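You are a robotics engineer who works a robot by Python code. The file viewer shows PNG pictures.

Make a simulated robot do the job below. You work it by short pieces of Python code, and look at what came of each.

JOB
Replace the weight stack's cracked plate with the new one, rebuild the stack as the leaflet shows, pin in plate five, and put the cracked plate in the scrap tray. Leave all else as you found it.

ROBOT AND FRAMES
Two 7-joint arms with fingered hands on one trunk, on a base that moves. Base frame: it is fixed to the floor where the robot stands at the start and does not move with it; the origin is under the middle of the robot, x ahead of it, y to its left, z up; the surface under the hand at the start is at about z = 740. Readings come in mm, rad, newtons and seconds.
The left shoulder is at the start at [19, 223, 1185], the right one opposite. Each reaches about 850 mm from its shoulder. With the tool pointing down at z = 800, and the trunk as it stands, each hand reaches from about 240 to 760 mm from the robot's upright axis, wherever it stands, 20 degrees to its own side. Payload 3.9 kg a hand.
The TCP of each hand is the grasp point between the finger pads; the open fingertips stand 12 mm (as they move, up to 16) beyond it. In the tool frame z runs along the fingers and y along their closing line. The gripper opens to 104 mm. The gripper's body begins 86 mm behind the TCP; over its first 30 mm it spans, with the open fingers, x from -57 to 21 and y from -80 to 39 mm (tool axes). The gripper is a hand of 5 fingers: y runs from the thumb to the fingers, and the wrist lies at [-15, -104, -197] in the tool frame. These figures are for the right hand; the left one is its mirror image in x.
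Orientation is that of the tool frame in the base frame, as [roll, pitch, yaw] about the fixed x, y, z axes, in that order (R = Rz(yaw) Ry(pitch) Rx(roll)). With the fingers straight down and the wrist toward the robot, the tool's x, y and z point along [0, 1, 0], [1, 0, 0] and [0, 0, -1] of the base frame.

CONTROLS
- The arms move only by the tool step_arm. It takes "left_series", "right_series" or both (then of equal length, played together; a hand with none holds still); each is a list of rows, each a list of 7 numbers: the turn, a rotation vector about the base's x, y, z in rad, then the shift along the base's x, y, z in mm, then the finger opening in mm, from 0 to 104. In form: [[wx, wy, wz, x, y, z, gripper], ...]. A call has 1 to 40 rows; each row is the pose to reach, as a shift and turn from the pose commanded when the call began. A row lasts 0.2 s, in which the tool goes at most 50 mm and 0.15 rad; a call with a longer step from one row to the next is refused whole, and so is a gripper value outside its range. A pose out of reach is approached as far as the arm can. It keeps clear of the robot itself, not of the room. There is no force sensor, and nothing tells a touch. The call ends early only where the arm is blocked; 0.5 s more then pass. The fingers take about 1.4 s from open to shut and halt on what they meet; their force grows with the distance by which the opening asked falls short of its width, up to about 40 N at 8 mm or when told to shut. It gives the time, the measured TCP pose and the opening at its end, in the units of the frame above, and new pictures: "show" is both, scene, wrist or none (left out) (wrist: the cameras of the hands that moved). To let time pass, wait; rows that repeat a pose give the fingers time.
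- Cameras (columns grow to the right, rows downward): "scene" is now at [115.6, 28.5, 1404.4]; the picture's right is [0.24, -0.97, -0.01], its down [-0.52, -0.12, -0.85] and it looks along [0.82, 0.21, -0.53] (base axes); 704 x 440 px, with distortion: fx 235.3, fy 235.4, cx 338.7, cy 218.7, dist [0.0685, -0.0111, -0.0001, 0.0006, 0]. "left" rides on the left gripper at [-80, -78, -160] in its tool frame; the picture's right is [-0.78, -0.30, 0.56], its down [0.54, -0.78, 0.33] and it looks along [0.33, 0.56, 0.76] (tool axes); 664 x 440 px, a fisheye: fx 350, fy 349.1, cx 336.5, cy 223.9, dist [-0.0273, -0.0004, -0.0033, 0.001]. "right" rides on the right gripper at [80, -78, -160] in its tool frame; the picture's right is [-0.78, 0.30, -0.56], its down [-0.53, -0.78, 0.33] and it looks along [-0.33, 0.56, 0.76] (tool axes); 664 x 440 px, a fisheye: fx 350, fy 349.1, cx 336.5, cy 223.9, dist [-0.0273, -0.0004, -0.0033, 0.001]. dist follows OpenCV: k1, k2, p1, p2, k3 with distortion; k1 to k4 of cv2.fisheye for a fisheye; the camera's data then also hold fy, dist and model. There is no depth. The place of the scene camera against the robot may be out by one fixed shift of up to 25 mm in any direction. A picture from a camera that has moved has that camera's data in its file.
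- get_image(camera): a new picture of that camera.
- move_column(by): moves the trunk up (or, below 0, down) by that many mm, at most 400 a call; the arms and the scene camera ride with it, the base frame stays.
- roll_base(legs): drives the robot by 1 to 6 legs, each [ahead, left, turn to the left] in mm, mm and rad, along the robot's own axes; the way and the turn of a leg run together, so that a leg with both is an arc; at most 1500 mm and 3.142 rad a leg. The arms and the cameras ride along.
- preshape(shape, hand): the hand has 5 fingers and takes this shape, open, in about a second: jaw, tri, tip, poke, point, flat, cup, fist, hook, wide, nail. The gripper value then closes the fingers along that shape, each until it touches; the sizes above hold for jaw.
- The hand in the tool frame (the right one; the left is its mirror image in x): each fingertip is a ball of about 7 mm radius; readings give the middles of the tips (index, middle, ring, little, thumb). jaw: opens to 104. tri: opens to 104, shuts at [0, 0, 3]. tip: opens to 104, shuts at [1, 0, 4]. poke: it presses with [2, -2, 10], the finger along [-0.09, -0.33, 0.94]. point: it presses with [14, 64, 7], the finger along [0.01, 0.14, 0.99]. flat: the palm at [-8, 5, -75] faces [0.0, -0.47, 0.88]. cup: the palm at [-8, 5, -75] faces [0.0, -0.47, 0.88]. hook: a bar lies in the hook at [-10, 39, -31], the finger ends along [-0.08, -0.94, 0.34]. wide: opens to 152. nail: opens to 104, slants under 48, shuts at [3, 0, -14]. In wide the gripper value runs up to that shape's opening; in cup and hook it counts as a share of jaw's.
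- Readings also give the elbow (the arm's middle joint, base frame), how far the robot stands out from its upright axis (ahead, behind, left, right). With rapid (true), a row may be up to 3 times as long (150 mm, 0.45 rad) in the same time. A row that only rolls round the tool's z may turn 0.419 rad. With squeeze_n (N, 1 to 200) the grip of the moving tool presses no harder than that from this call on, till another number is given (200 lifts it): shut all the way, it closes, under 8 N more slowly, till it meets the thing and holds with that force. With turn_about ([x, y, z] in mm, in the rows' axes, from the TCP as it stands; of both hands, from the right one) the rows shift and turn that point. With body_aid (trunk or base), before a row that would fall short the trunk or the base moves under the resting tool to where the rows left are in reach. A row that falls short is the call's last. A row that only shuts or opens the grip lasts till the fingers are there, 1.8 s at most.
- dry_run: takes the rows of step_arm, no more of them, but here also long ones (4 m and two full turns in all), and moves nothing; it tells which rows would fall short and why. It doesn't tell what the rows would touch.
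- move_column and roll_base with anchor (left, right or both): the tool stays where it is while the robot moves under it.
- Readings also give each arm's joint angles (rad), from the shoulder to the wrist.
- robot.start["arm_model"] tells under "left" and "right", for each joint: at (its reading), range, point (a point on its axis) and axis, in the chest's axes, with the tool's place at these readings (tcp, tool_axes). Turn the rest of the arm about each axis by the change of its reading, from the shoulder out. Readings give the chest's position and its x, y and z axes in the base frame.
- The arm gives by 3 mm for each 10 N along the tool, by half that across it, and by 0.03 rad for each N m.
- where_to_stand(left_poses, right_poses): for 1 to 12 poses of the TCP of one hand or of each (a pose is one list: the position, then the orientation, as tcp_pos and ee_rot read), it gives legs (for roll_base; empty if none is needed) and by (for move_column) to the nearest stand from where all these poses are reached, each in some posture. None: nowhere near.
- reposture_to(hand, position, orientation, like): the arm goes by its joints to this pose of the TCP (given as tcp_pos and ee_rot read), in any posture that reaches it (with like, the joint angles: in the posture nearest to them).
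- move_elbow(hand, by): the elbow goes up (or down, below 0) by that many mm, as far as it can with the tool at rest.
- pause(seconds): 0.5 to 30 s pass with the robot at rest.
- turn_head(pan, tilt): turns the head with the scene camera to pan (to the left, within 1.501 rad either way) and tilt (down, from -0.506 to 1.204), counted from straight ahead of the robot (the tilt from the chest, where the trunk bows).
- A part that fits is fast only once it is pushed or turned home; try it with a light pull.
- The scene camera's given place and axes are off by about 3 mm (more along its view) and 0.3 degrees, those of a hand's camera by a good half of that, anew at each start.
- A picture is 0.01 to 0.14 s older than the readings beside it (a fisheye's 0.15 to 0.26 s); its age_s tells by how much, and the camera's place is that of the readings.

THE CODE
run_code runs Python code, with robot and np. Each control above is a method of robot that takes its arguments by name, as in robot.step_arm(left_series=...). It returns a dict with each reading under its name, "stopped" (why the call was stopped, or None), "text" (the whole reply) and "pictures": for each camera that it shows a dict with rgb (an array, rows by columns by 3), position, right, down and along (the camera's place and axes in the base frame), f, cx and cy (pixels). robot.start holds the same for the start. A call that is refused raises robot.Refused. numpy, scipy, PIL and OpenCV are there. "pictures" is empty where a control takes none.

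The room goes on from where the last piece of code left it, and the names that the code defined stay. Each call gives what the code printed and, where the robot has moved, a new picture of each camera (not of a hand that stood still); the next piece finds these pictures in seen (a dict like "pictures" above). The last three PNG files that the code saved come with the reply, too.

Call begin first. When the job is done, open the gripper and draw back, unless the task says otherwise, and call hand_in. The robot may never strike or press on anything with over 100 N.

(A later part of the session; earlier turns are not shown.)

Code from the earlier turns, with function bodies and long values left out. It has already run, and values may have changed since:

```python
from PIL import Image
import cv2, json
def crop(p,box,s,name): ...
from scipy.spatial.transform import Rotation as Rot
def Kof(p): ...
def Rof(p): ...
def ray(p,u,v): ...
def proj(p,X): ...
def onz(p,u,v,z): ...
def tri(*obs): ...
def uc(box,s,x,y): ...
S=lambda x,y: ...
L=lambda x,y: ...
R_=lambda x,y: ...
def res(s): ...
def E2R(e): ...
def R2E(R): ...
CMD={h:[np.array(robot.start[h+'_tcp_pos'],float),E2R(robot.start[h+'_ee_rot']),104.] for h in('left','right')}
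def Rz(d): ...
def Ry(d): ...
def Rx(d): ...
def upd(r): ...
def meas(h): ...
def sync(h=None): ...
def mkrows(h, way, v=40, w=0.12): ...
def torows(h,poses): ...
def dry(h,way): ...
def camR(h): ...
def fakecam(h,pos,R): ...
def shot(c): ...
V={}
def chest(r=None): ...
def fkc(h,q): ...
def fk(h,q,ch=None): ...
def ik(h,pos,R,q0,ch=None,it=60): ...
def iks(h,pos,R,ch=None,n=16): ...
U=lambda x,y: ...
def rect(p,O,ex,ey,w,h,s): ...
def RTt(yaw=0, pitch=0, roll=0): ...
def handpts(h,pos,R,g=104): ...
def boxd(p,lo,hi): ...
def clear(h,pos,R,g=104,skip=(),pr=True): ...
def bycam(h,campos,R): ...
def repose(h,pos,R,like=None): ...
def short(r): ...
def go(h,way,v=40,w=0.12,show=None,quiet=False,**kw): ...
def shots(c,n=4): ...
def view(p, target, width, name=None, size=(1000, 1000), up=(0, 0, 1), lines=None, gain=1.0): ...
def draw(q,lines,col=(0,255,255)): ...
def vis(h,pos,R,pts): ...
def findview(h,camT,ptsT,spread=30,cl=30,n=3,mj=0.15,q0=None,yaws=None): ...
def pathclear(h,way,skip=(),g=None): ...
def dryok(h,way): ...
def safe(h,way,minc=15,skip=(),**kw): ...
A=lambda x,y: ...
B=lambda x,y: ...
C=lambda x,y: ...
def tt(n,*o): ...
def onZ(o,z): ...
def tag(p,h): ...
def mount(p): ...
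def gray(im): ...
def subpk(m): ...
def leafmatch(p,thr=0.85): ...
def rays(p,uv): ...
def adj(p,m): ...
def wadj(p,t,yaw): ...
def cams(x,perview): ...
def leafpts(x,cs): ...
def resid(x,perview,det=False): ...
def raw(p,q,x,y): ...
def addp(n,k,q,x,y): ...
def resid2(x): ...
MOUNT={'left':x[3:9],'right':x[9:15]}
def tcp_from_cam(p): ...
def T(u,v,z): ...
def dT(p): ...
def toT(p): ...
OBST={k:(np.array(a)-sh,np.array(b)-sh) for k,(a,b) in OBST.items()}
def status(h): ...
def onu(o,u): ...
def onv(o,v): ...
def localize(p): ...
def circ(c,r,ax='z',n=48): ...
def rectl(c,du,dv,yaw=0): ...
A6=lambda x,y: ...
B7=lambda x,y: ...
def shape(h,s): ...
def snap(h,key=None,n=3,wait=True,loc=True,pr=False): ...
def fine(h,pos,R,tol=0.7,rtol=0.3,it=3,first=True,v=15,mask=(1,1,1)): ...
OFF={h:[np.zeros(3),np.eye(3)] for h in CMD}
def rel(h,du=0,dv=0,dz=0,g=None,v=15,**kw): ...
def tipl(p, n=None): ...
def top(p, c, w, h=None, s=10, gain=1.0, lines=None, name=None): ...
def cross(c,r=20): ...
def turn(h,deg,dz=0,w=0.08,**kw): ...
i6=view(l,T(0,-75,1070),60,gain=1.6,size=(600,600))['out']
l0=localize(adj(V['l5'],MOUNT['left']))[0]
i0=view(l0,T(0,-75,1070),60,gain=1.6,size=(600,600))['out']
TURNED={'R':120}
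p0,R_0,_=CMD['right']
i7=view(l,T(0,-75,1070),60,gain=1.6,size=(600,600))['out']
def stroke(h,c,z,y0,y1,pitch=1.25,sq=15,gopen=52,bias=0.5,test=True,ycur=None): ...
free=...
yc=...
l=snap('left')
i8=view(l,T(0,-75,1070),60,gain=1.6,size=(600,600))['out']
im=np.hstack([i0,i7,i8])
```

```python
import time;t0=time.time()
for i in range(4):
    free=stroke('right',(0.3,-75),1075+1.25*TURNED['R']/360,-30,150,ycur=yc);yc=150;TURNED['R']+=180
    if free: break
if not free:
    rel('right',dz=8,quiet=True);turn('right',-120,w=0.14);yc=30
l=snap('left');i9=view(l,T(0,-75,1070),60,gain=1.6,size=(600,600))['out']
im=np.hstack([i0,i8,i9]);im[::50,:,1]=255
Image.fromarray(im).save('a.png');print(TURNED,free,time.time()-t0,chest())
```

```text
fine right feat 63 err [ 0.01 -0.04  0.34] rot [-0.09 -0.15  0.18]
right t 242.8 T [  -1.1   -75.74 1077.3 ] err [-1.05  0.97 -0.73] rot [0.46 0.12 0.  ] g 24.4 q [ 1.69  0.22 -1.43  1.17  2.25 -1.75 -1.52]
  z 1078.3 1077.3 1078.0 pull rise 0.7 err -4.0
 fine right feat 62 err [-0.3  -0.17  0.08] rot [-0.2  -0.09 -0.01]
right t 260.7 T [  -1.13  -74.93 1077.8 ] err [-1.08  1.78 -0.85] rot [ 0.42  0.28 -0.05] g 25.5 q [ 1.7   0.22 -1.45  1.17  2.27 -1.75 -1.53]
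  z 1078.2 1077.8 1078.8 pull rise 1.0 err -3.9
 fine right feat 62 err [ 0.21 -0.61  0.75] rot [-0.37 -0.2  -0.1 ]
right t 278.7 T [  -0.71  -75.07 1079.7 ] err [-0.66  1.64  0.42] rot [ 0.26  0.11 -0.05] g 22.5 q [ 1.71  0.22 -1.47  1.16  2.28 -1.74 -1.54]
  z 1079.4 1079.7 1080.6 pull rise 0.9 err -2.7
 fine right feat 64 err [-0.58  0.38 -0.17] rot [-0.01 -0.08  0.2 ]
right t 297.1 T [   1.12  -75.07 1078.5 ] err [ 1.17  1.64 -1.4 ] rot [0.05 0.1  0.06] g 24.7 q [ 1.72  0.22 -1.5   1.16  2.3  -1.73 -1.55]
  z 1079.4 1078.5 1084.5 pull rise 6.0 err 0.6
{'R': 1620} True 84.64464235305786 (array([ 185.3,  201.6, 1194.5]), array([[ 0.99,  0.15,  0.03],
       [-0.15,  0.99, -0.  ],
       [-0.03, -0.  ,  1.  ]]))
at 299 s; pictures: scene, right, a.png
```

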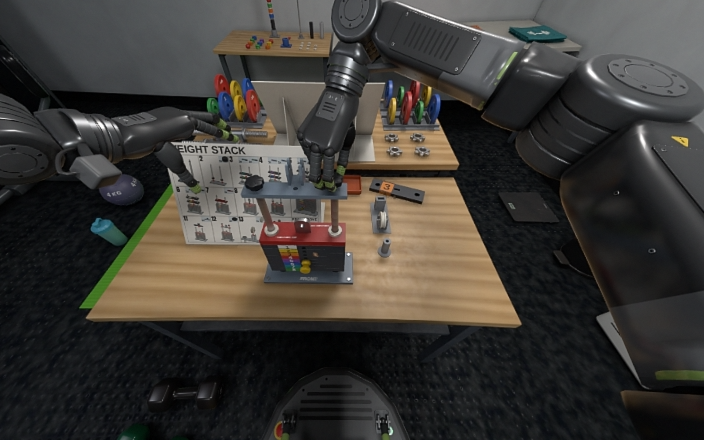

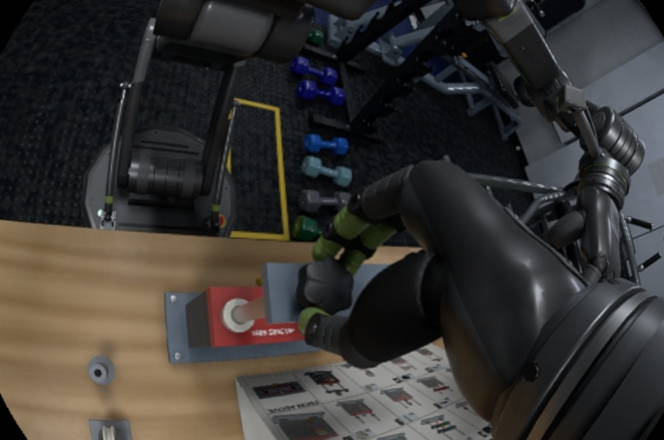

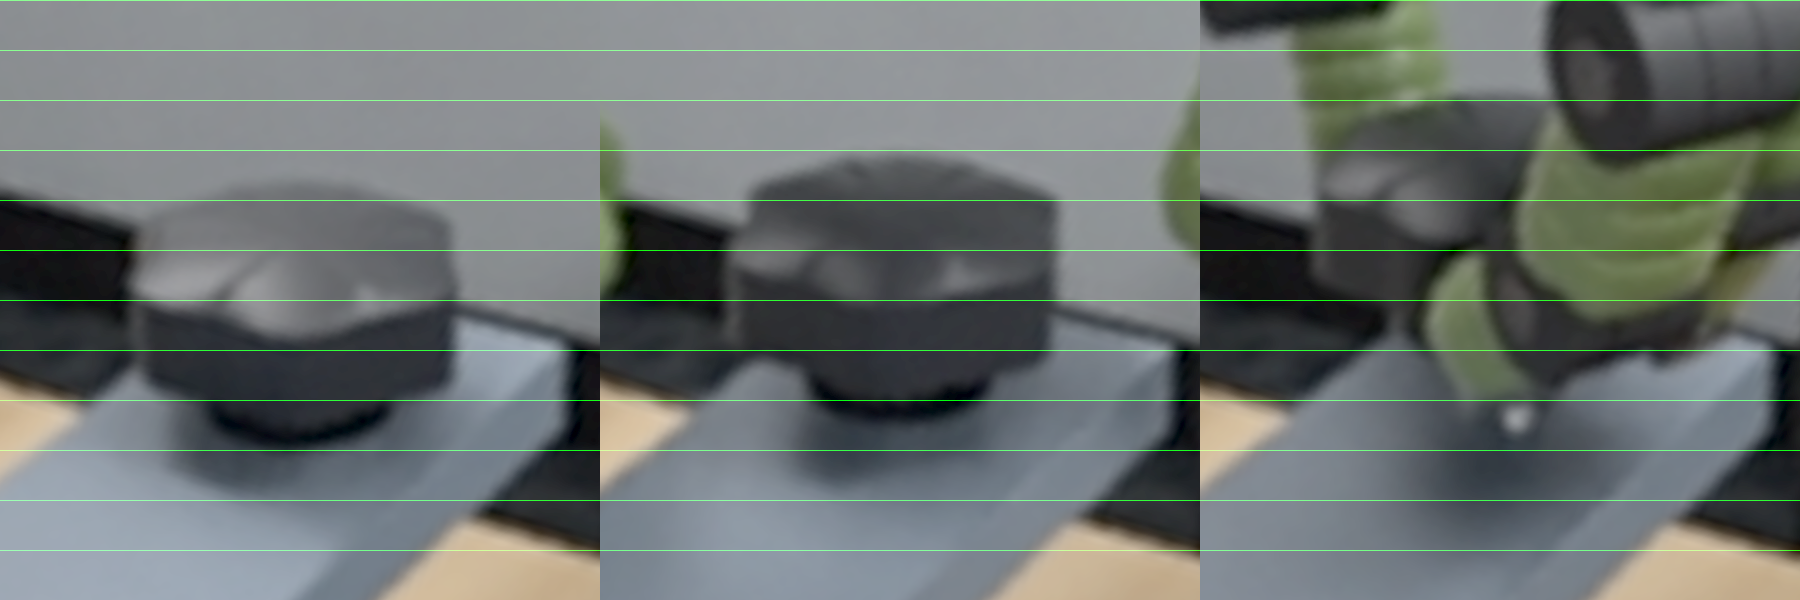

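```python
rel('right',dz=25,v=5)
turn('right',-120,w=0.12)
l=snap('left');p=snap('right',wait=False,pr=True)
view(l,T(0,-75,1080),90,'a',gain=1.6,size=(800,800));view(p,T(0,-75,1080),90,'b',gain=1.6,size=(800,800));print(p['tips'])
```

```text
right t 300.3 T [   2.31  -76.8  1108.7 ] err [ 2.36 -0.09 -0.2 ] rot [-0.04 -0.06  0.  ] g 23.2 q [ 1.76  0.2  -1.47  1.13  2.32 -1.78 -1.53]
right t 304.3 T [   0.93  -75.81 1109.7 ] err [0.99 0.9  0.8 ] rot [ 0.23 -0.39 -0.21] g 23.4 q [ 2.3   0.44 -1.99  1.97  1.54 -0.89  1.1 ]
 snap right feat 99 cam [   1.18  -76.06 1110.26] read [   1.07  -75.99 1109.5 ] cmd [  -0.05  -76.71 1108.9 ]
[[  8.2  17.9   3.2]
 [ -8.9  17.7   3.8]
 [-24.7  -4.6 -65.4]
 [-36.5  -6.2 -69.9]
 [  0.  -22.8   2.9]]
at 305 s; pictures: scene, right, a.png, b.png
```

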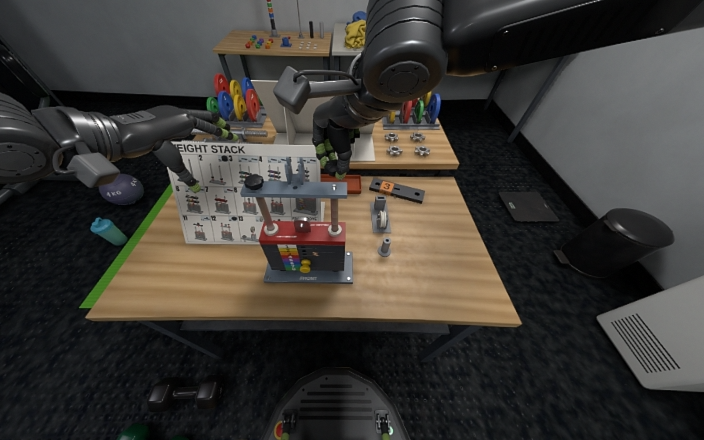

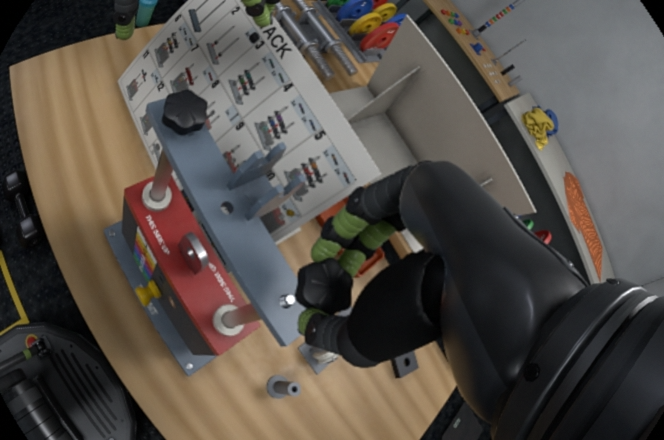

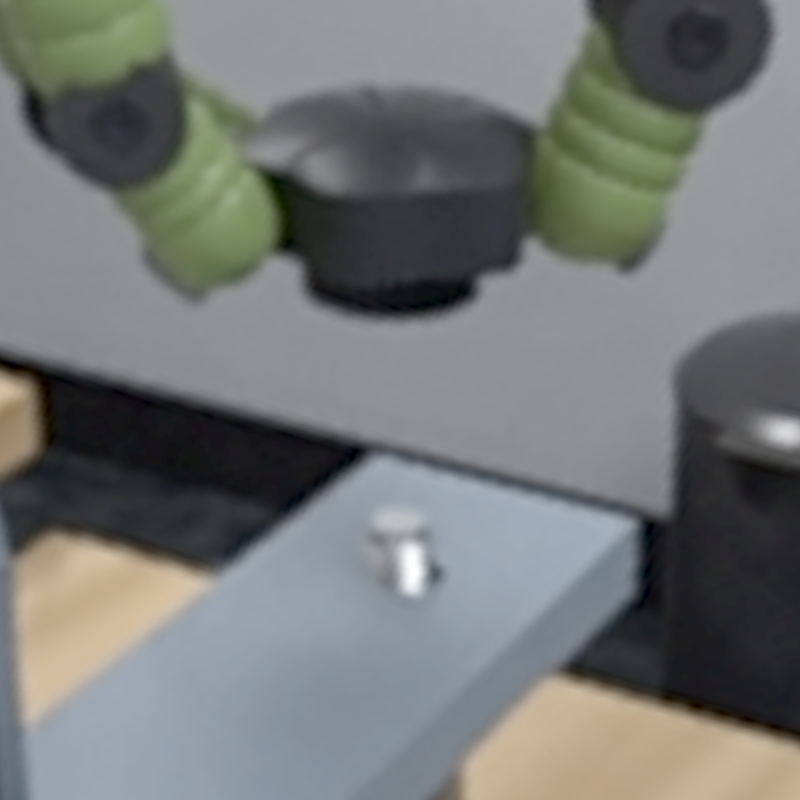

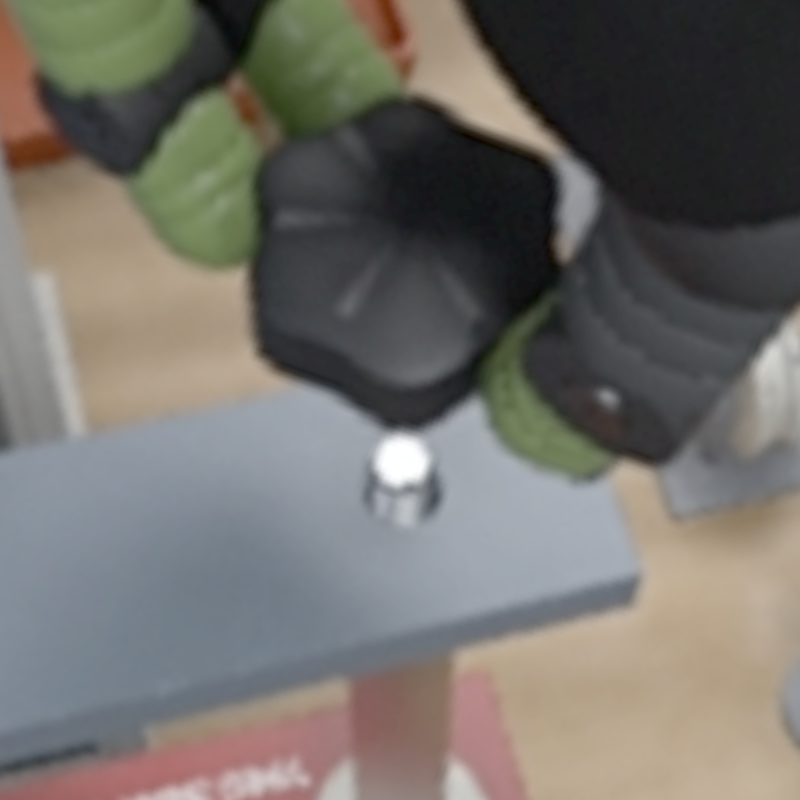

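```python
STUD={'R':tt('studR',A(398,521),B(402,459))}
tt('knobtop',A(388,125),B(402,235))
V['knobR_inhand']=p
safe('right',[(T(-30,-190,1110),RTt(30)),(T(-70,-200,950),RTt(30)),(T(-80,-190,790),RTt(30))],v=30,skip=('bar',))
OFF['right']=[np.zeros(3),np.eye(3)]
fine('right',T(-80,-190,765),RTt(30),it=1,v=8)
for i in range(3):
    rel('right',dz=-3,v=3)
```

```text
studR [   0.72  -75.51 1064.31] [1.4, 1.3]
knobtop [   0.88  -75.1  1111.97] [6.4, 6.9]
min clear 37 at [ -80. -190.  790.]
clear {'table': (37, 1), 'plates': (55, 9)}
every row is in reach
right t 309.1 T [ -81.92 -191.81  790.7 ] err [-1.92 -1.81  0.7 ] rot [-0.02  0.03 -0.07] g 23.3 q [ 1.41  0.78 -2.17  2.19  0.25 -0.91  1.5 ]
 fine right feat 0 err [-0.08  0.17  1.95] rot [-0.03  0.05  0.  ]
 fine right feat 0 err [ 0.22 -0.53 -1.75] rot [-0.04  0.   -0.04]
right t 312.5 T [ -78.7  -191.69  760.6 ] err [ 1.24 -1.55  0.25] rot [-0.2   0.11 -0.24] g 22.7 q [ 1.33  0.76 -2.15  2.11  0.18 -0.88  1.52]
right t 313.1 T [ -79.67 -190.73  757.4 ] err [ 0.27 -0.59  0.05] rot [-0.15  0.14 -0.07] g 23.3 q [ 1.32  0.75 -2.15  2.11  0.17 -0.88  1.52]
right t 313.8 T [ -81.03 -189.84  753.4 ] err [-1.1   0.3  -0.95] rot [-0.15  0.14 -0.07] g 23.4 q [ 1.31  0.75 -2.15  2.1   0.16 -0.88  1.52]
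at 314 s; pictures: scene, right
```

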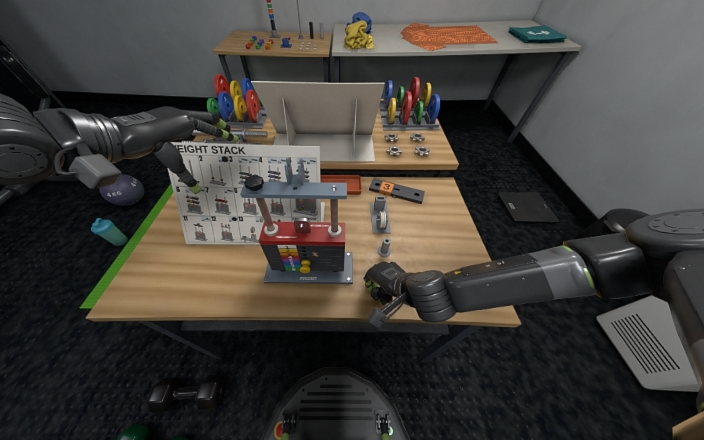

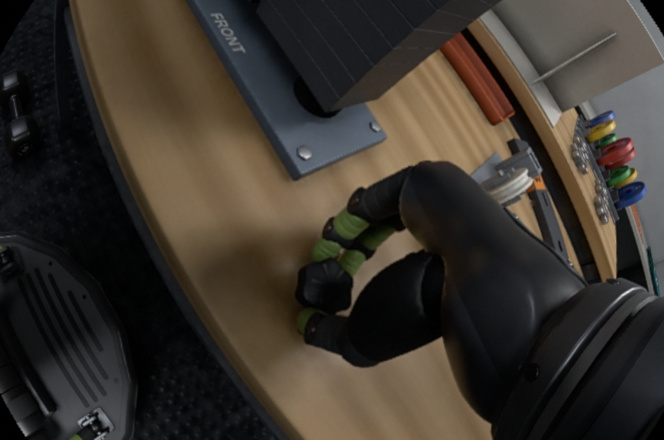

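```python
def inhand(p,box=(270,220,390,350),s=5,gain=1.6):
    im=cv2.resize(p['rgb'][box[1]:box[3],box[0]:box[2]],None,fx=s,fy=s,interpolation=cv2.INTER_CUBIC);im=(255*(im/255.)**(1/gain)).astype(np.uint8);im[::50,:,1]=255;im[:,::50,1]=255;return im
p=snap('right',pr=True);a1=inhand(p)
rel('right',dz=-2,v=3)
p=snap('right',pr=True)
Image.fromarray(np.hstack([inhand(V['knobR_inhand']),a1,inhand(p)])).save('a.png')
```

```text
snap right feat 0 cam [ -81.22 -190.82  755.9 ] read [ -81.19 -190.07  753.4 ] cmd [ -79.93 -190.14  754.35]
right t 315.0 T [ -81.08 -190.15  752.9 ] err [-1.14 -0.01  0.55] rot [-0.15  0.14 -0.07] g 23.8 q [ 1.31  0.75 -2.15  2.1   0.16 -0.88  1.52]
 snap right feat 0 cam [ -81.   -190.86  755.43] read [ -80.98 -190.14  752.9 ] cmd [ -79.93 -190.14  752.35]
at 316 s; pictures: scene, a.png
```

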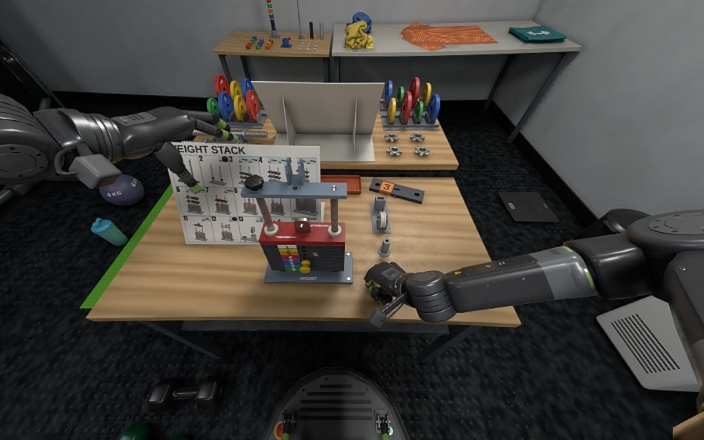

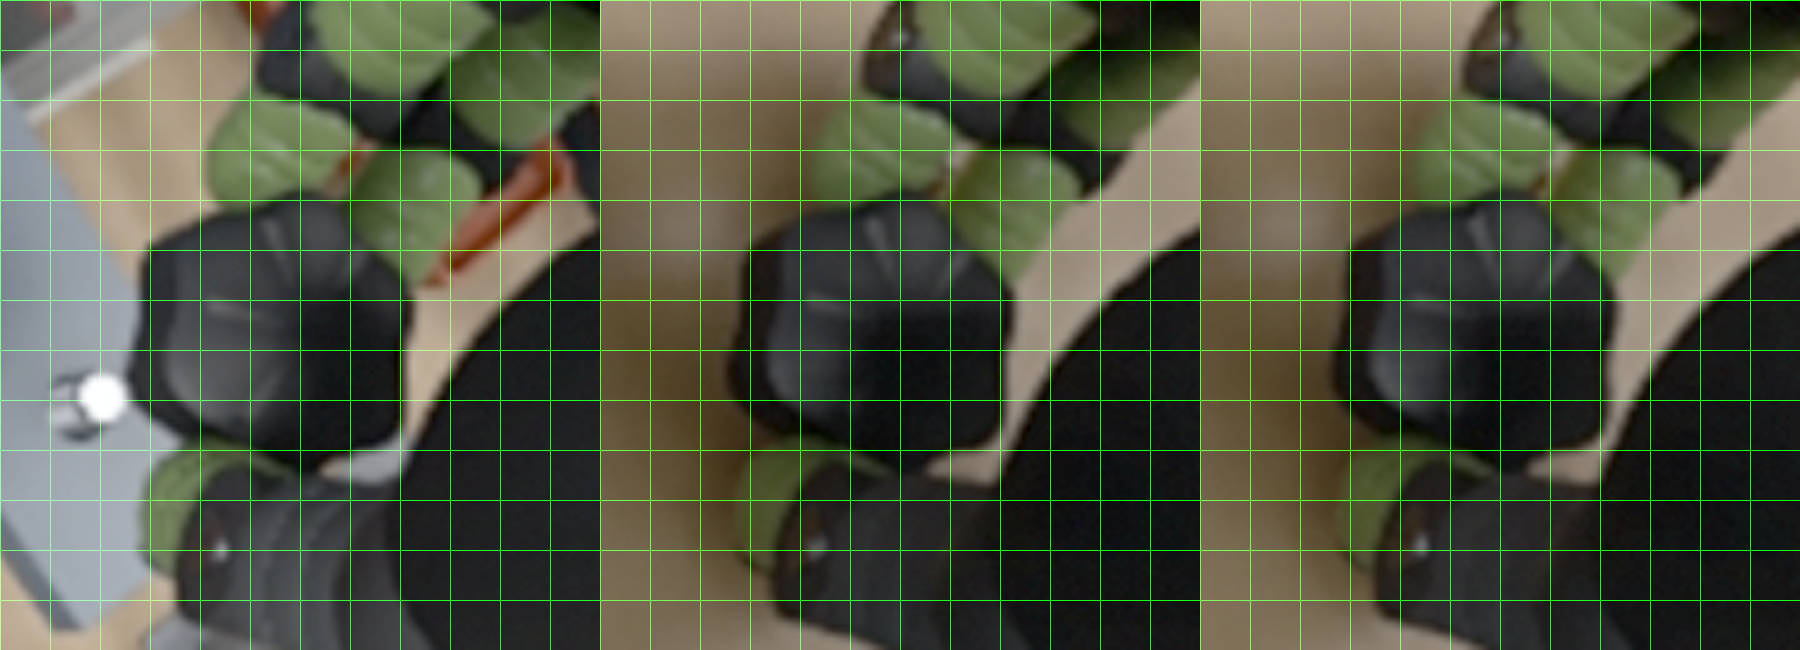

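```python
rel('right',dz=1,quiet=True)
go('right',[(None,None,55)],quiet=True);rel('right',dz=50,v=15,quiet=True)
p=snap('right','knobR_table');top(p,(-81,-191,756),80,s=8,gain=1.5,lines=[circ((-81,-191,756),17.5)],name='a')
safe('right',[(T(-20,-220,950),RTt(30,10)),(T(30,-170,1095),RTt(35,24))],v=35)
safe('left',[(T(20,170,1130),RTt(-30,10))],v=35)
shape('left','tri');go('left',[(None,None,55)],quiet=True)
safe('left',[(T(0,75,1125),RTt(-30))],v=30)
OFF['left']=[np.zeros(3),np.eye(3)]
p=fine('left',T(0.3,75,1100),RTt(-30))
top(p,(0,75,1074),60,s=10,gain=1.8,lines=[circ((0,75,1074),17.5)]+cross((0,75,1074)),name='b')
dryok('left',[(T(0,75,1076),RTt(a)) for a in (-30,-60,-90,-120,-150)]);dryok('left',[(T(0,75,1076),RTt(a)) for a in (-30,0,30)])
rr=snap('right');view(rr,T(0,75,1075),120,'c',gain=1.6,size=(700,700));
```

```text
min clear 53 at [  20.91 -179.09 1068.64]
clear {'bar': (53, 0)}
every row is in reach
right t 321.8 T [  31.67 -171.39 1092.5 ] err [ 1.67 -1.39 -2.5 ] rot [-0.2   0.09 -0.26] g 56.1 q [ 2.09  0.95 -1.99  2.25  0.83 -0.67  1.18]
min clear 62 at [  27.12  154.54 1103.75]
clear {}
every row is in reach
left t 323.0 T [  22.02  169.78 1129.5 ] err [ 2.02 -0.22 -0.5 ] rot [ 0.06 -0.24 -0.17] g 104.0 q [ 1.3   1.16 -0.8   2.05  1.45 -1.28  0.3 ]
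min clear 33 at [  -0.   75. 1125.]
clear {'bar': (38, 0), 'pulley': (33, 0)}
every row is in reach
left t 327.6 T [  -1.04   74.67 1124.6 ] err [-1.04 -0.33 -0.4 ] rot [ 0.22 -0.09 -0.06] g 54.9 q [ 1.46  0.84 -0.92  2.07  1.36 -1.58  0.59]
 fine left feat 59 err [ 0.39 -0.36  0.31] rot [ 0.1   0.06 -0.15]
every row is in reach
every row is in reach
at 329 s; pictures: scene, right, left, a.png, b.png, c.png
```

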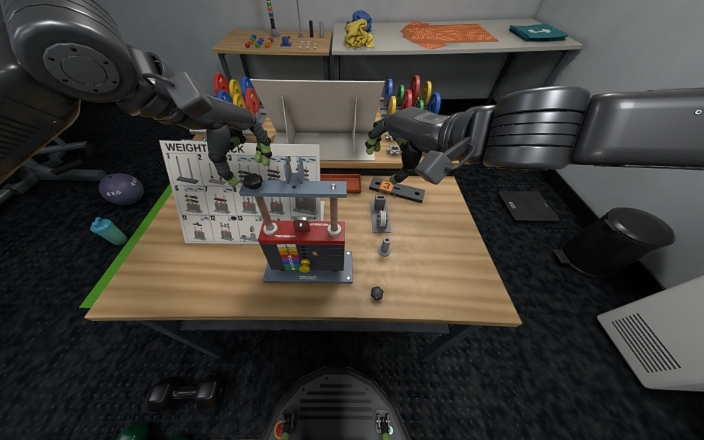

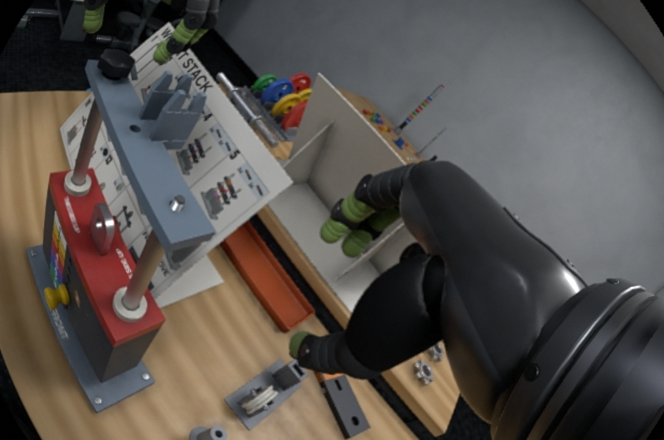

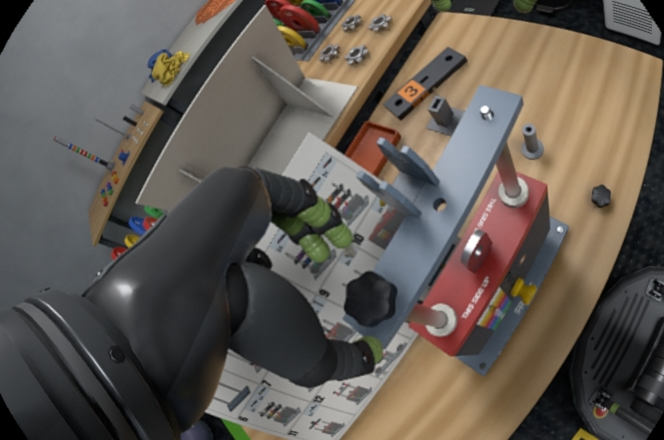

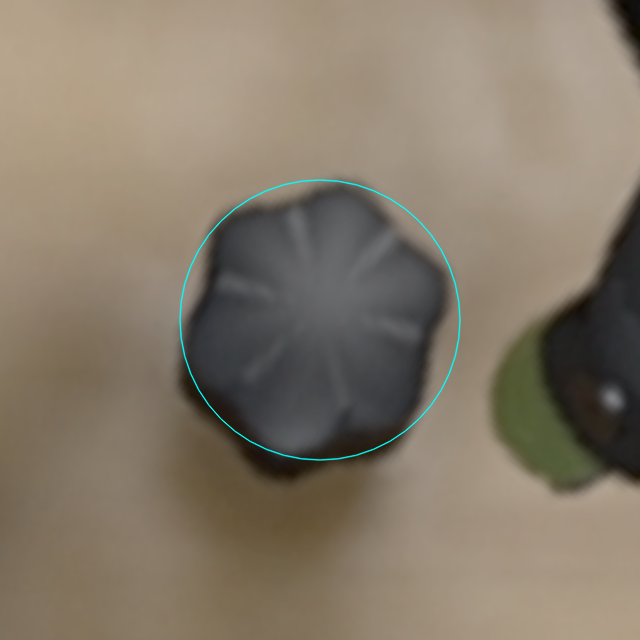

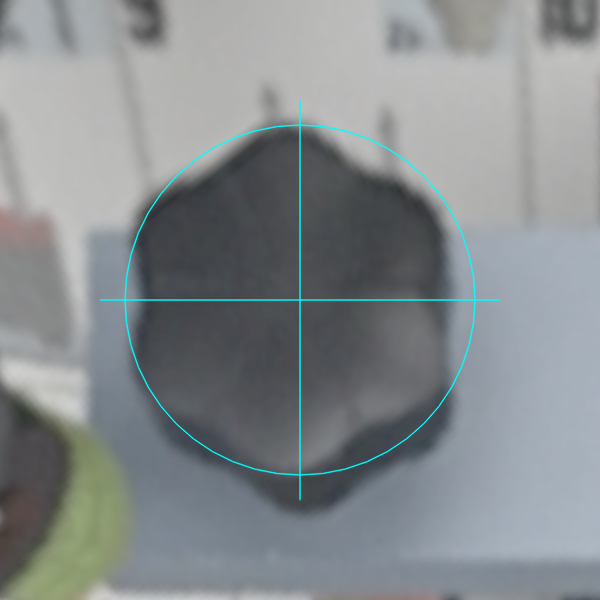

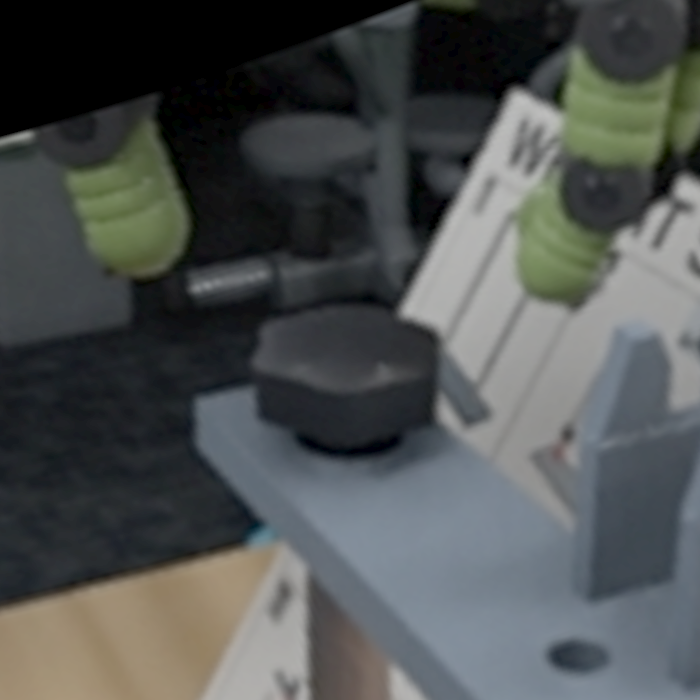

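```python
TURNED['L']=0;yc=-30
rel('left',dz=-12,quiet=True)
for i in range(5):
    free=stroke('left',(0.3,75.3),1075+1.25*TURNED['L']/360,-150,30,ycur=yc,test=False);yc=30;TURNED['L']+=180
rel('left',dz=8,quiet=True);turn('left',-60,w=0.14);yc=-30
rr2=snap('right');im=np.hstack([view(x,T(0,75,1070),60,gain=1.6,size=(600,600))['out'] for x in (rr,rr2)]);im[::50,:,1]=255
Image.fromarray(im).save('a.png');print(TURNED)
```

```text
fine left feat 0 err [0.62 1.31 0.38] rot [ 0.19  0.07 -0.02]
 fine left feat 0 err [-0.72 -0.69 -0.26] rot [-0.22  0.18 -0.03]
left t 345.0 T [  -0.98   73.67 1075.7 ] err [-0.75 -0.52 -0.1 ] rot [ 0.15 -0.12  0.2 ] g 24.8 q [ 1.9   0.67 -1.63  2.12  1.23 -1.79  1.9 ]
 fine left feat 0 err [-0.75  0.16 -1.11] rot [-0.31  0.04  0.18]
 fine left feat 0 err [ 0.48 -0.1   0.27] rot [ 0.27  0.09 -0.37]
left t 362.3 T [   0.44   74.3  1077.5 ] err [0.03 0.26 0.13] rot [ 0.07 -0.14 -0.11] g 25.9 q [ 1.95  0.67 -1.67  2.12  1.25 -1.75  1.89]
 fine left feat 16 err [-2.37 -1.86 -0.44] rot [-0.12  0.14 -0.03]
 fine left feat 20 err [ 0.13  0.34 -0.32] rot [-0.1   0.19  0.  ]
left t 379.7 T [   1.06   72.99 1078.  ] err [-1.36 -2.64 -0.37] rot [-0.08 -0.18 -0.08] g 23.2 q [ 1.96  0.67 -1.69  2.11  1.26 -1.74  1.89]
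 fine left feat 0 err [1.62 0.64 0.01] rot [0.33 0.05 0.08]
 fine left feat 28 err [-0.43  0.81 -0.65] rot [-0.16 -0.29 -0.33]
left t 398.2 T [  -0.45   72.33 1078.8 ] err [-1.5  -2.75 -0.19] rot [-0.14 -0.11 -0.13] g 23.8 q [ 2.04  0.66 -1.75  2.11  1.31 -1.7   1.9 ]
 fine left feat 30 err [-1.06  0.56  0.1 ] rot [-0.26 -0.06 -0.27]
 fine left feat 10 err [-0.04 -0.08  1.34] rot [ 0.32 -0.07  0.25]
left t 416.0 T [  -0.83   73.99 1079.  ] err [-2.78 -0.61 -0.54] rot [-0.06 -0.19 -0.17] g 25.3 q [ 2.07  0.66 -1.78  2.11  1.32 -1.67  1.91]
left t 421.0 T [   2.12   76.4  1087.2 ] err [ 0.17  1.8  -0.34] rot [ 0.19 -0.07  0.01] g 52.0 q [ 2.    0.97 -1.69  2.1   1.48 -1.11  0.67]
{'R': 1620, 'L': 900}
at 422 s; pictures: scene, left, a.png
```

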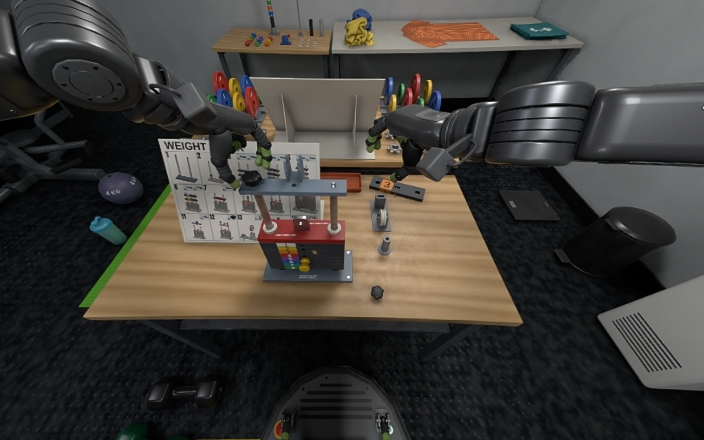

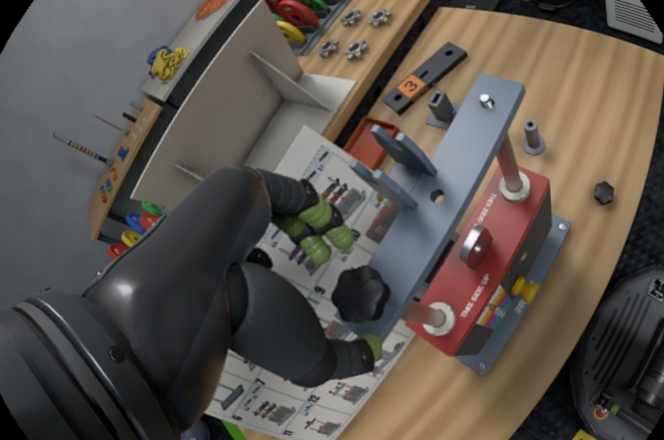

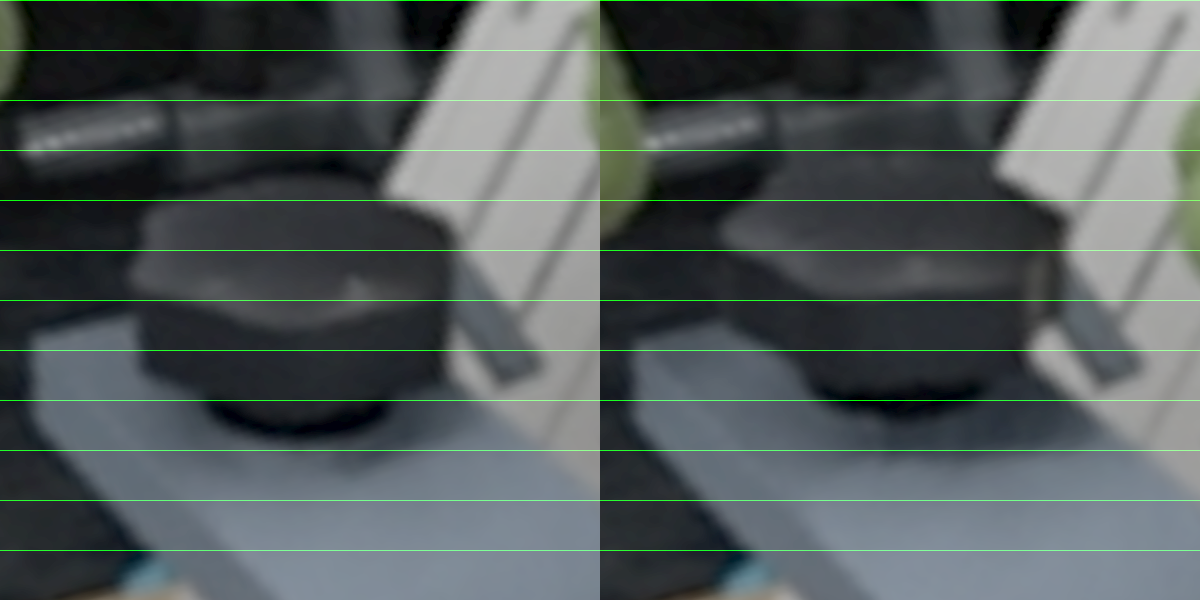

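```python
for i in range(5):
    free=stroke('left',(0.3,75.3),1075+1.25*TURNED['L']/360,-150,30,ycur=yc,test=TURNED['L']>=1080);yc=30;TURNED['L']+=180
    if free: break
print(TURNED,free)
rr2=snap('right');view(rr2,T(0,75,1075),90,'a',gain=1.6,size=(700,700));
```

```text
fine left feat 11 err [ 0.84 -0.25  0.02] rot [ 0.18 -0.18  0.02]
left t 434.9 T [  -0.79   73.8  1079.5 ] err [-2.74 -0.81 -0.66] rot [-0.24 -0.1  -0.11] g 25.8 q [ 2.03  0.66 -1.75  2.11  1.3  -1.7   1.91]
 fine left feat 35 err [ 0.11 -1.01 -1.68] rot [0.09 0.14 0.23]
 fine left feat 39 err [0.79 0.66 0.6 ] rot [ 0.08 -0.29 -0.27]
left t 453.2 T [  -1.4    75.01 1081.3 ] err [-3.26 -0.45 -0.91] rot [-0.37  0.02 -0.16] g 27.4 q [ 2.09  0.66 -1.79  2.11  1.34 -1.66  1.9 ]
  z 1080.9 1081.3 1081.3 pull rise 0.0 err -4.9
 fine left feat 38 err [0.23 0.3  0.49] rot [ 0.05 -0.03 -0.24]
left t 471.5 T [   0.92   73.88 1082.  ] err [-0.94 -1.59 -0.84] rot [-0.4  -0.06 -0.16] g 22.4 q [ 2.06  0.66 -1.77  2.1   1.32 -1.68  1.89]
  z 1082.0 1082.0 1082.2 pull rise 0.2 err -4.6
 fine left feat 32 err [0.44 0.57 0.91] rot [ 0.16 -0.02 -0.13]
 fine left feat 36 err [ 0.78  0.48 -0.14] rot [ 0.13  0.01 -0.12]
left t 490.9 T [   1.08   74.71 1082.  ] err [-0.41 -0.27 -0.69] rot [-0.24 -0.08  0.2 ] g 24.1 q [ 1.98  0.66 -1.71  2.11  1.27 -1.72  1.9 ]
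  z 1080.6 1082.0 1086.0 pull rise 4.0 err -0.7
{'R': 1620, 'L': 1620} True
at 493 s; pictures: scene, left, a.png
```

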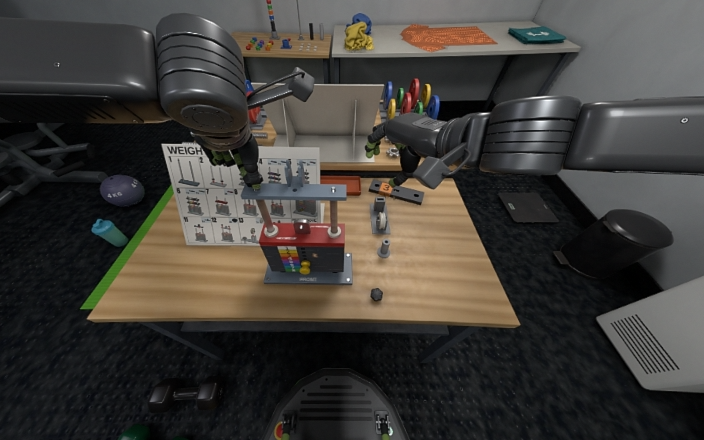

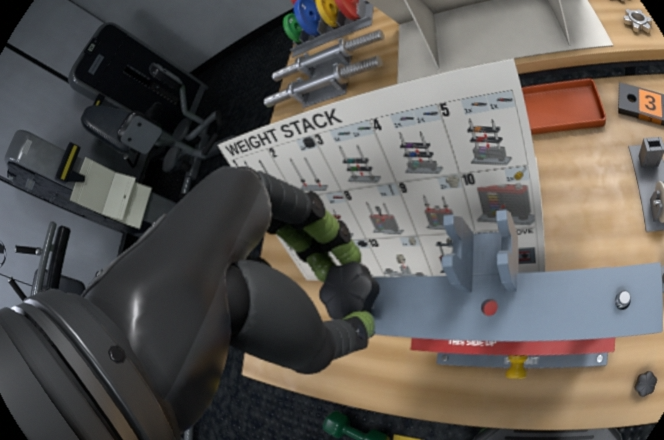

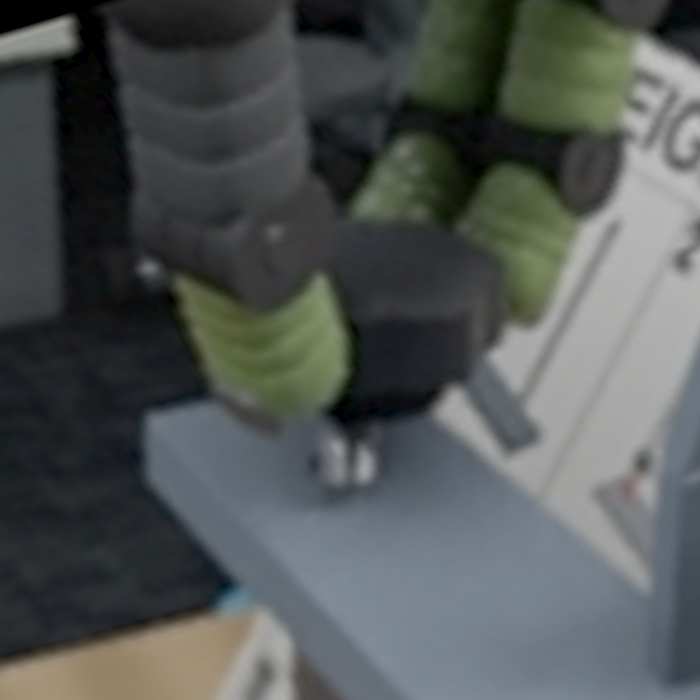

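```python
rel('left',dz=25,v=5,quiet=True);turn('left',-60,w=0.12)
p=snap('left','knobL_inhand',pr=True);rr=snap('right',wait=False)
view(p,T(0,75,1080),90,'a',gain=1.6,size=(800,800));view(rr,T(0,75,1080),90,'b',gain=1.6,size=(800,800))
def touchdown(h,maxd=12,step=2,thr=1.2,dirn=(0,0,-1)):
    d=np.array(dirn,float);z0=dT(meas(h)[0])@d;tot=0;log=[];prev=0;defs=[]
    while tot<maxd:
        rel(h,*(d*step),v=step,quiet=True);tot+=step
        m=dT(meas(h)[0])@d-z0;log.append(round(m-prev,1));defs.append(step-(m-prev));prev=m
        if len(defs)>=2 and defs[-1]>0.45*step and defs[-1]+defs[-2]>thr+0.4*step: print('contact',log,toT(meas(h)[0]));return True
    print('no contact',log,toT(meas(h)[0]));return False
safe('left',[(T(-30,190,1110),RTt(-30)),(T(-60,200,950),RTt(-30)),(T(-75,200,790),RTt(-30))],v=30,skip=('bar',))
OFF['left']=[np.zeros(3),np.eye(3)]
fine('left',T(-75,200,763),RTt(-30),it=1,v=8)
touchdown('left',12)
```

```text
left t 496.4 T [   2.12   75.19 1111.  ] err [ 0.63  0.21 -0.69] rot [ 0.18 -0.11  0.21] g 24.0 q [ 1.92  0.96 -1.57  2.08  1.49 -1.19  0.65]
 snap left feat 60 cam [   2.61   75.96 1110.69] read [   1.94   75.06 1110.8 ] cmd [   1.49   74.98 1111.69]
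min clear 37 at [-75. 200. 790.]
clear {'table': (37, 1)}
every row is in reach
left t 501.3 T [-74.74 200.97 789.9 ] err [ 0.26  0.97 -0.1 ] rot [ 0.3   0.06 -0.29] g 23.2 q [ 1.23  1.3  -1.92  2.07  0.56 -0.47  0.79]
 fine left feat 83 err [ 0.31 -0.31  0.21] rot [ 0.16  0.17 -0.26]
contact [np.float64(1.3), np.float64(3.1), np.float64(1.4), np.float64(1.2), np.float64(-0.1)] [-74.   199.57 756.1 ]
at 506 s; pictures: scene, left, a.png, b.png
```

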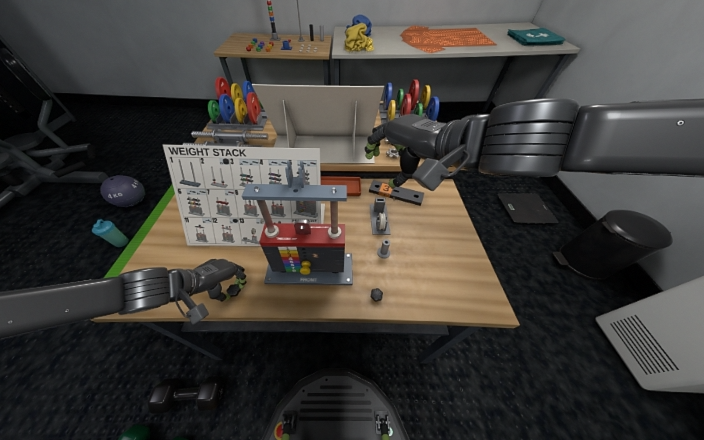

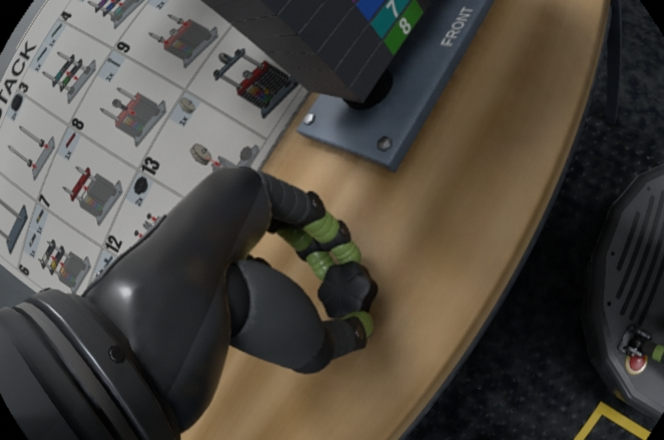

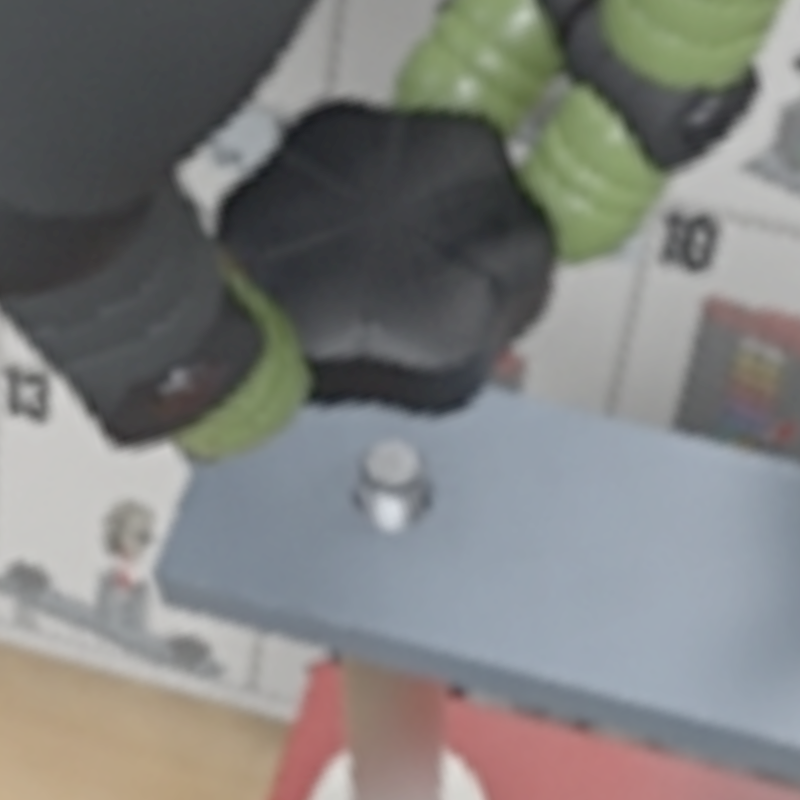

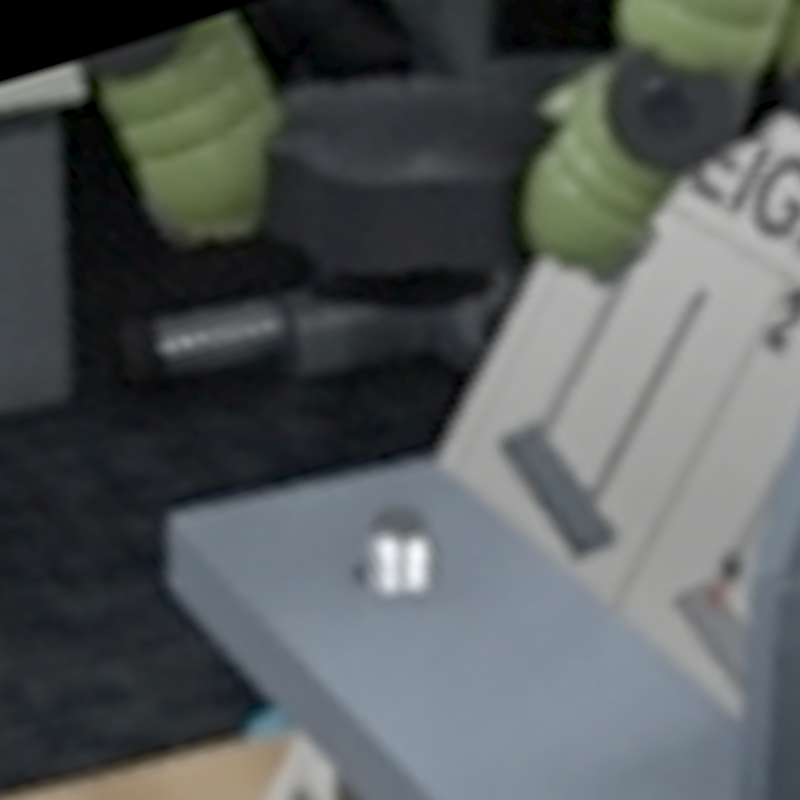

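```python
STUD['L']=tt('studL',A(392,463),B(401,521))
rel('left',dz=2,quiet=True);go('left',[(None,None,55)],quiet=True);rel('left',dz=50,v=15,quiet=True)
p=snap('left','knobL_table');top(p,(-75,200,756),80,s=8,gain=1.5,lines=[circ((-75,200,756),17.5)],name='c')
OBST['bar']=(np.array([-19,-100,1048]),np.array([19,100,1066]))
safe('left',[(T(-20,200,1000),RTt(-20),85),(T(0,150,1140),RTt(-10)),(T(10,0,1145),RTt(0))],v=35)
OFF['left']=[np.zeros(3),np.eye(3)]
p=fine('left',T(10,0,1125),RTt(0))
rr=snap('right',wait=False)
top(p,(10,0,1058),220,100,s=6,gain=1.3,lines=[rectl((0,0,1058),36,200),rectl((24,0,1058),30,28)],name='a')
view(rr,T(15,0,1075),130,'b',gain=1.5,size=(800,800),lines=[rectl((24,0,1058),30,28),rectl((24,0,1048),30,28)]);
```

```text
studL [   0.37   75.99 1064.12] [2.1, 2.1]
min clear 33 at [   8.18   27.27 1144.09]
clear {'pulley': (33, 0)}
every row is in reach
left t 513.5 T [  11.83   -0.44 1144.4 ] err [ 1.83 -0.44 -0.6 ] rot [ 0.23  0.26 -0.03] g 86.1 q [ 2.03  0.59 -1.58  1.99  1.36 -1.52  1.4 ]
 fine left feat 38 err [ 1.99 -0.14 -1.62] rot [0.17 0.18 0.02]
 fine left feat 38 err [1.56 0.55 1.02] rot [-0.33 -0.21 -0.02]
 fine left feat 35 err [ 0.01  0.11 -0.64] rot [ 0.23 -0.16 -0.  ]
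at 517 s; pictures: scene, left, c.png, a.png, b.png
```

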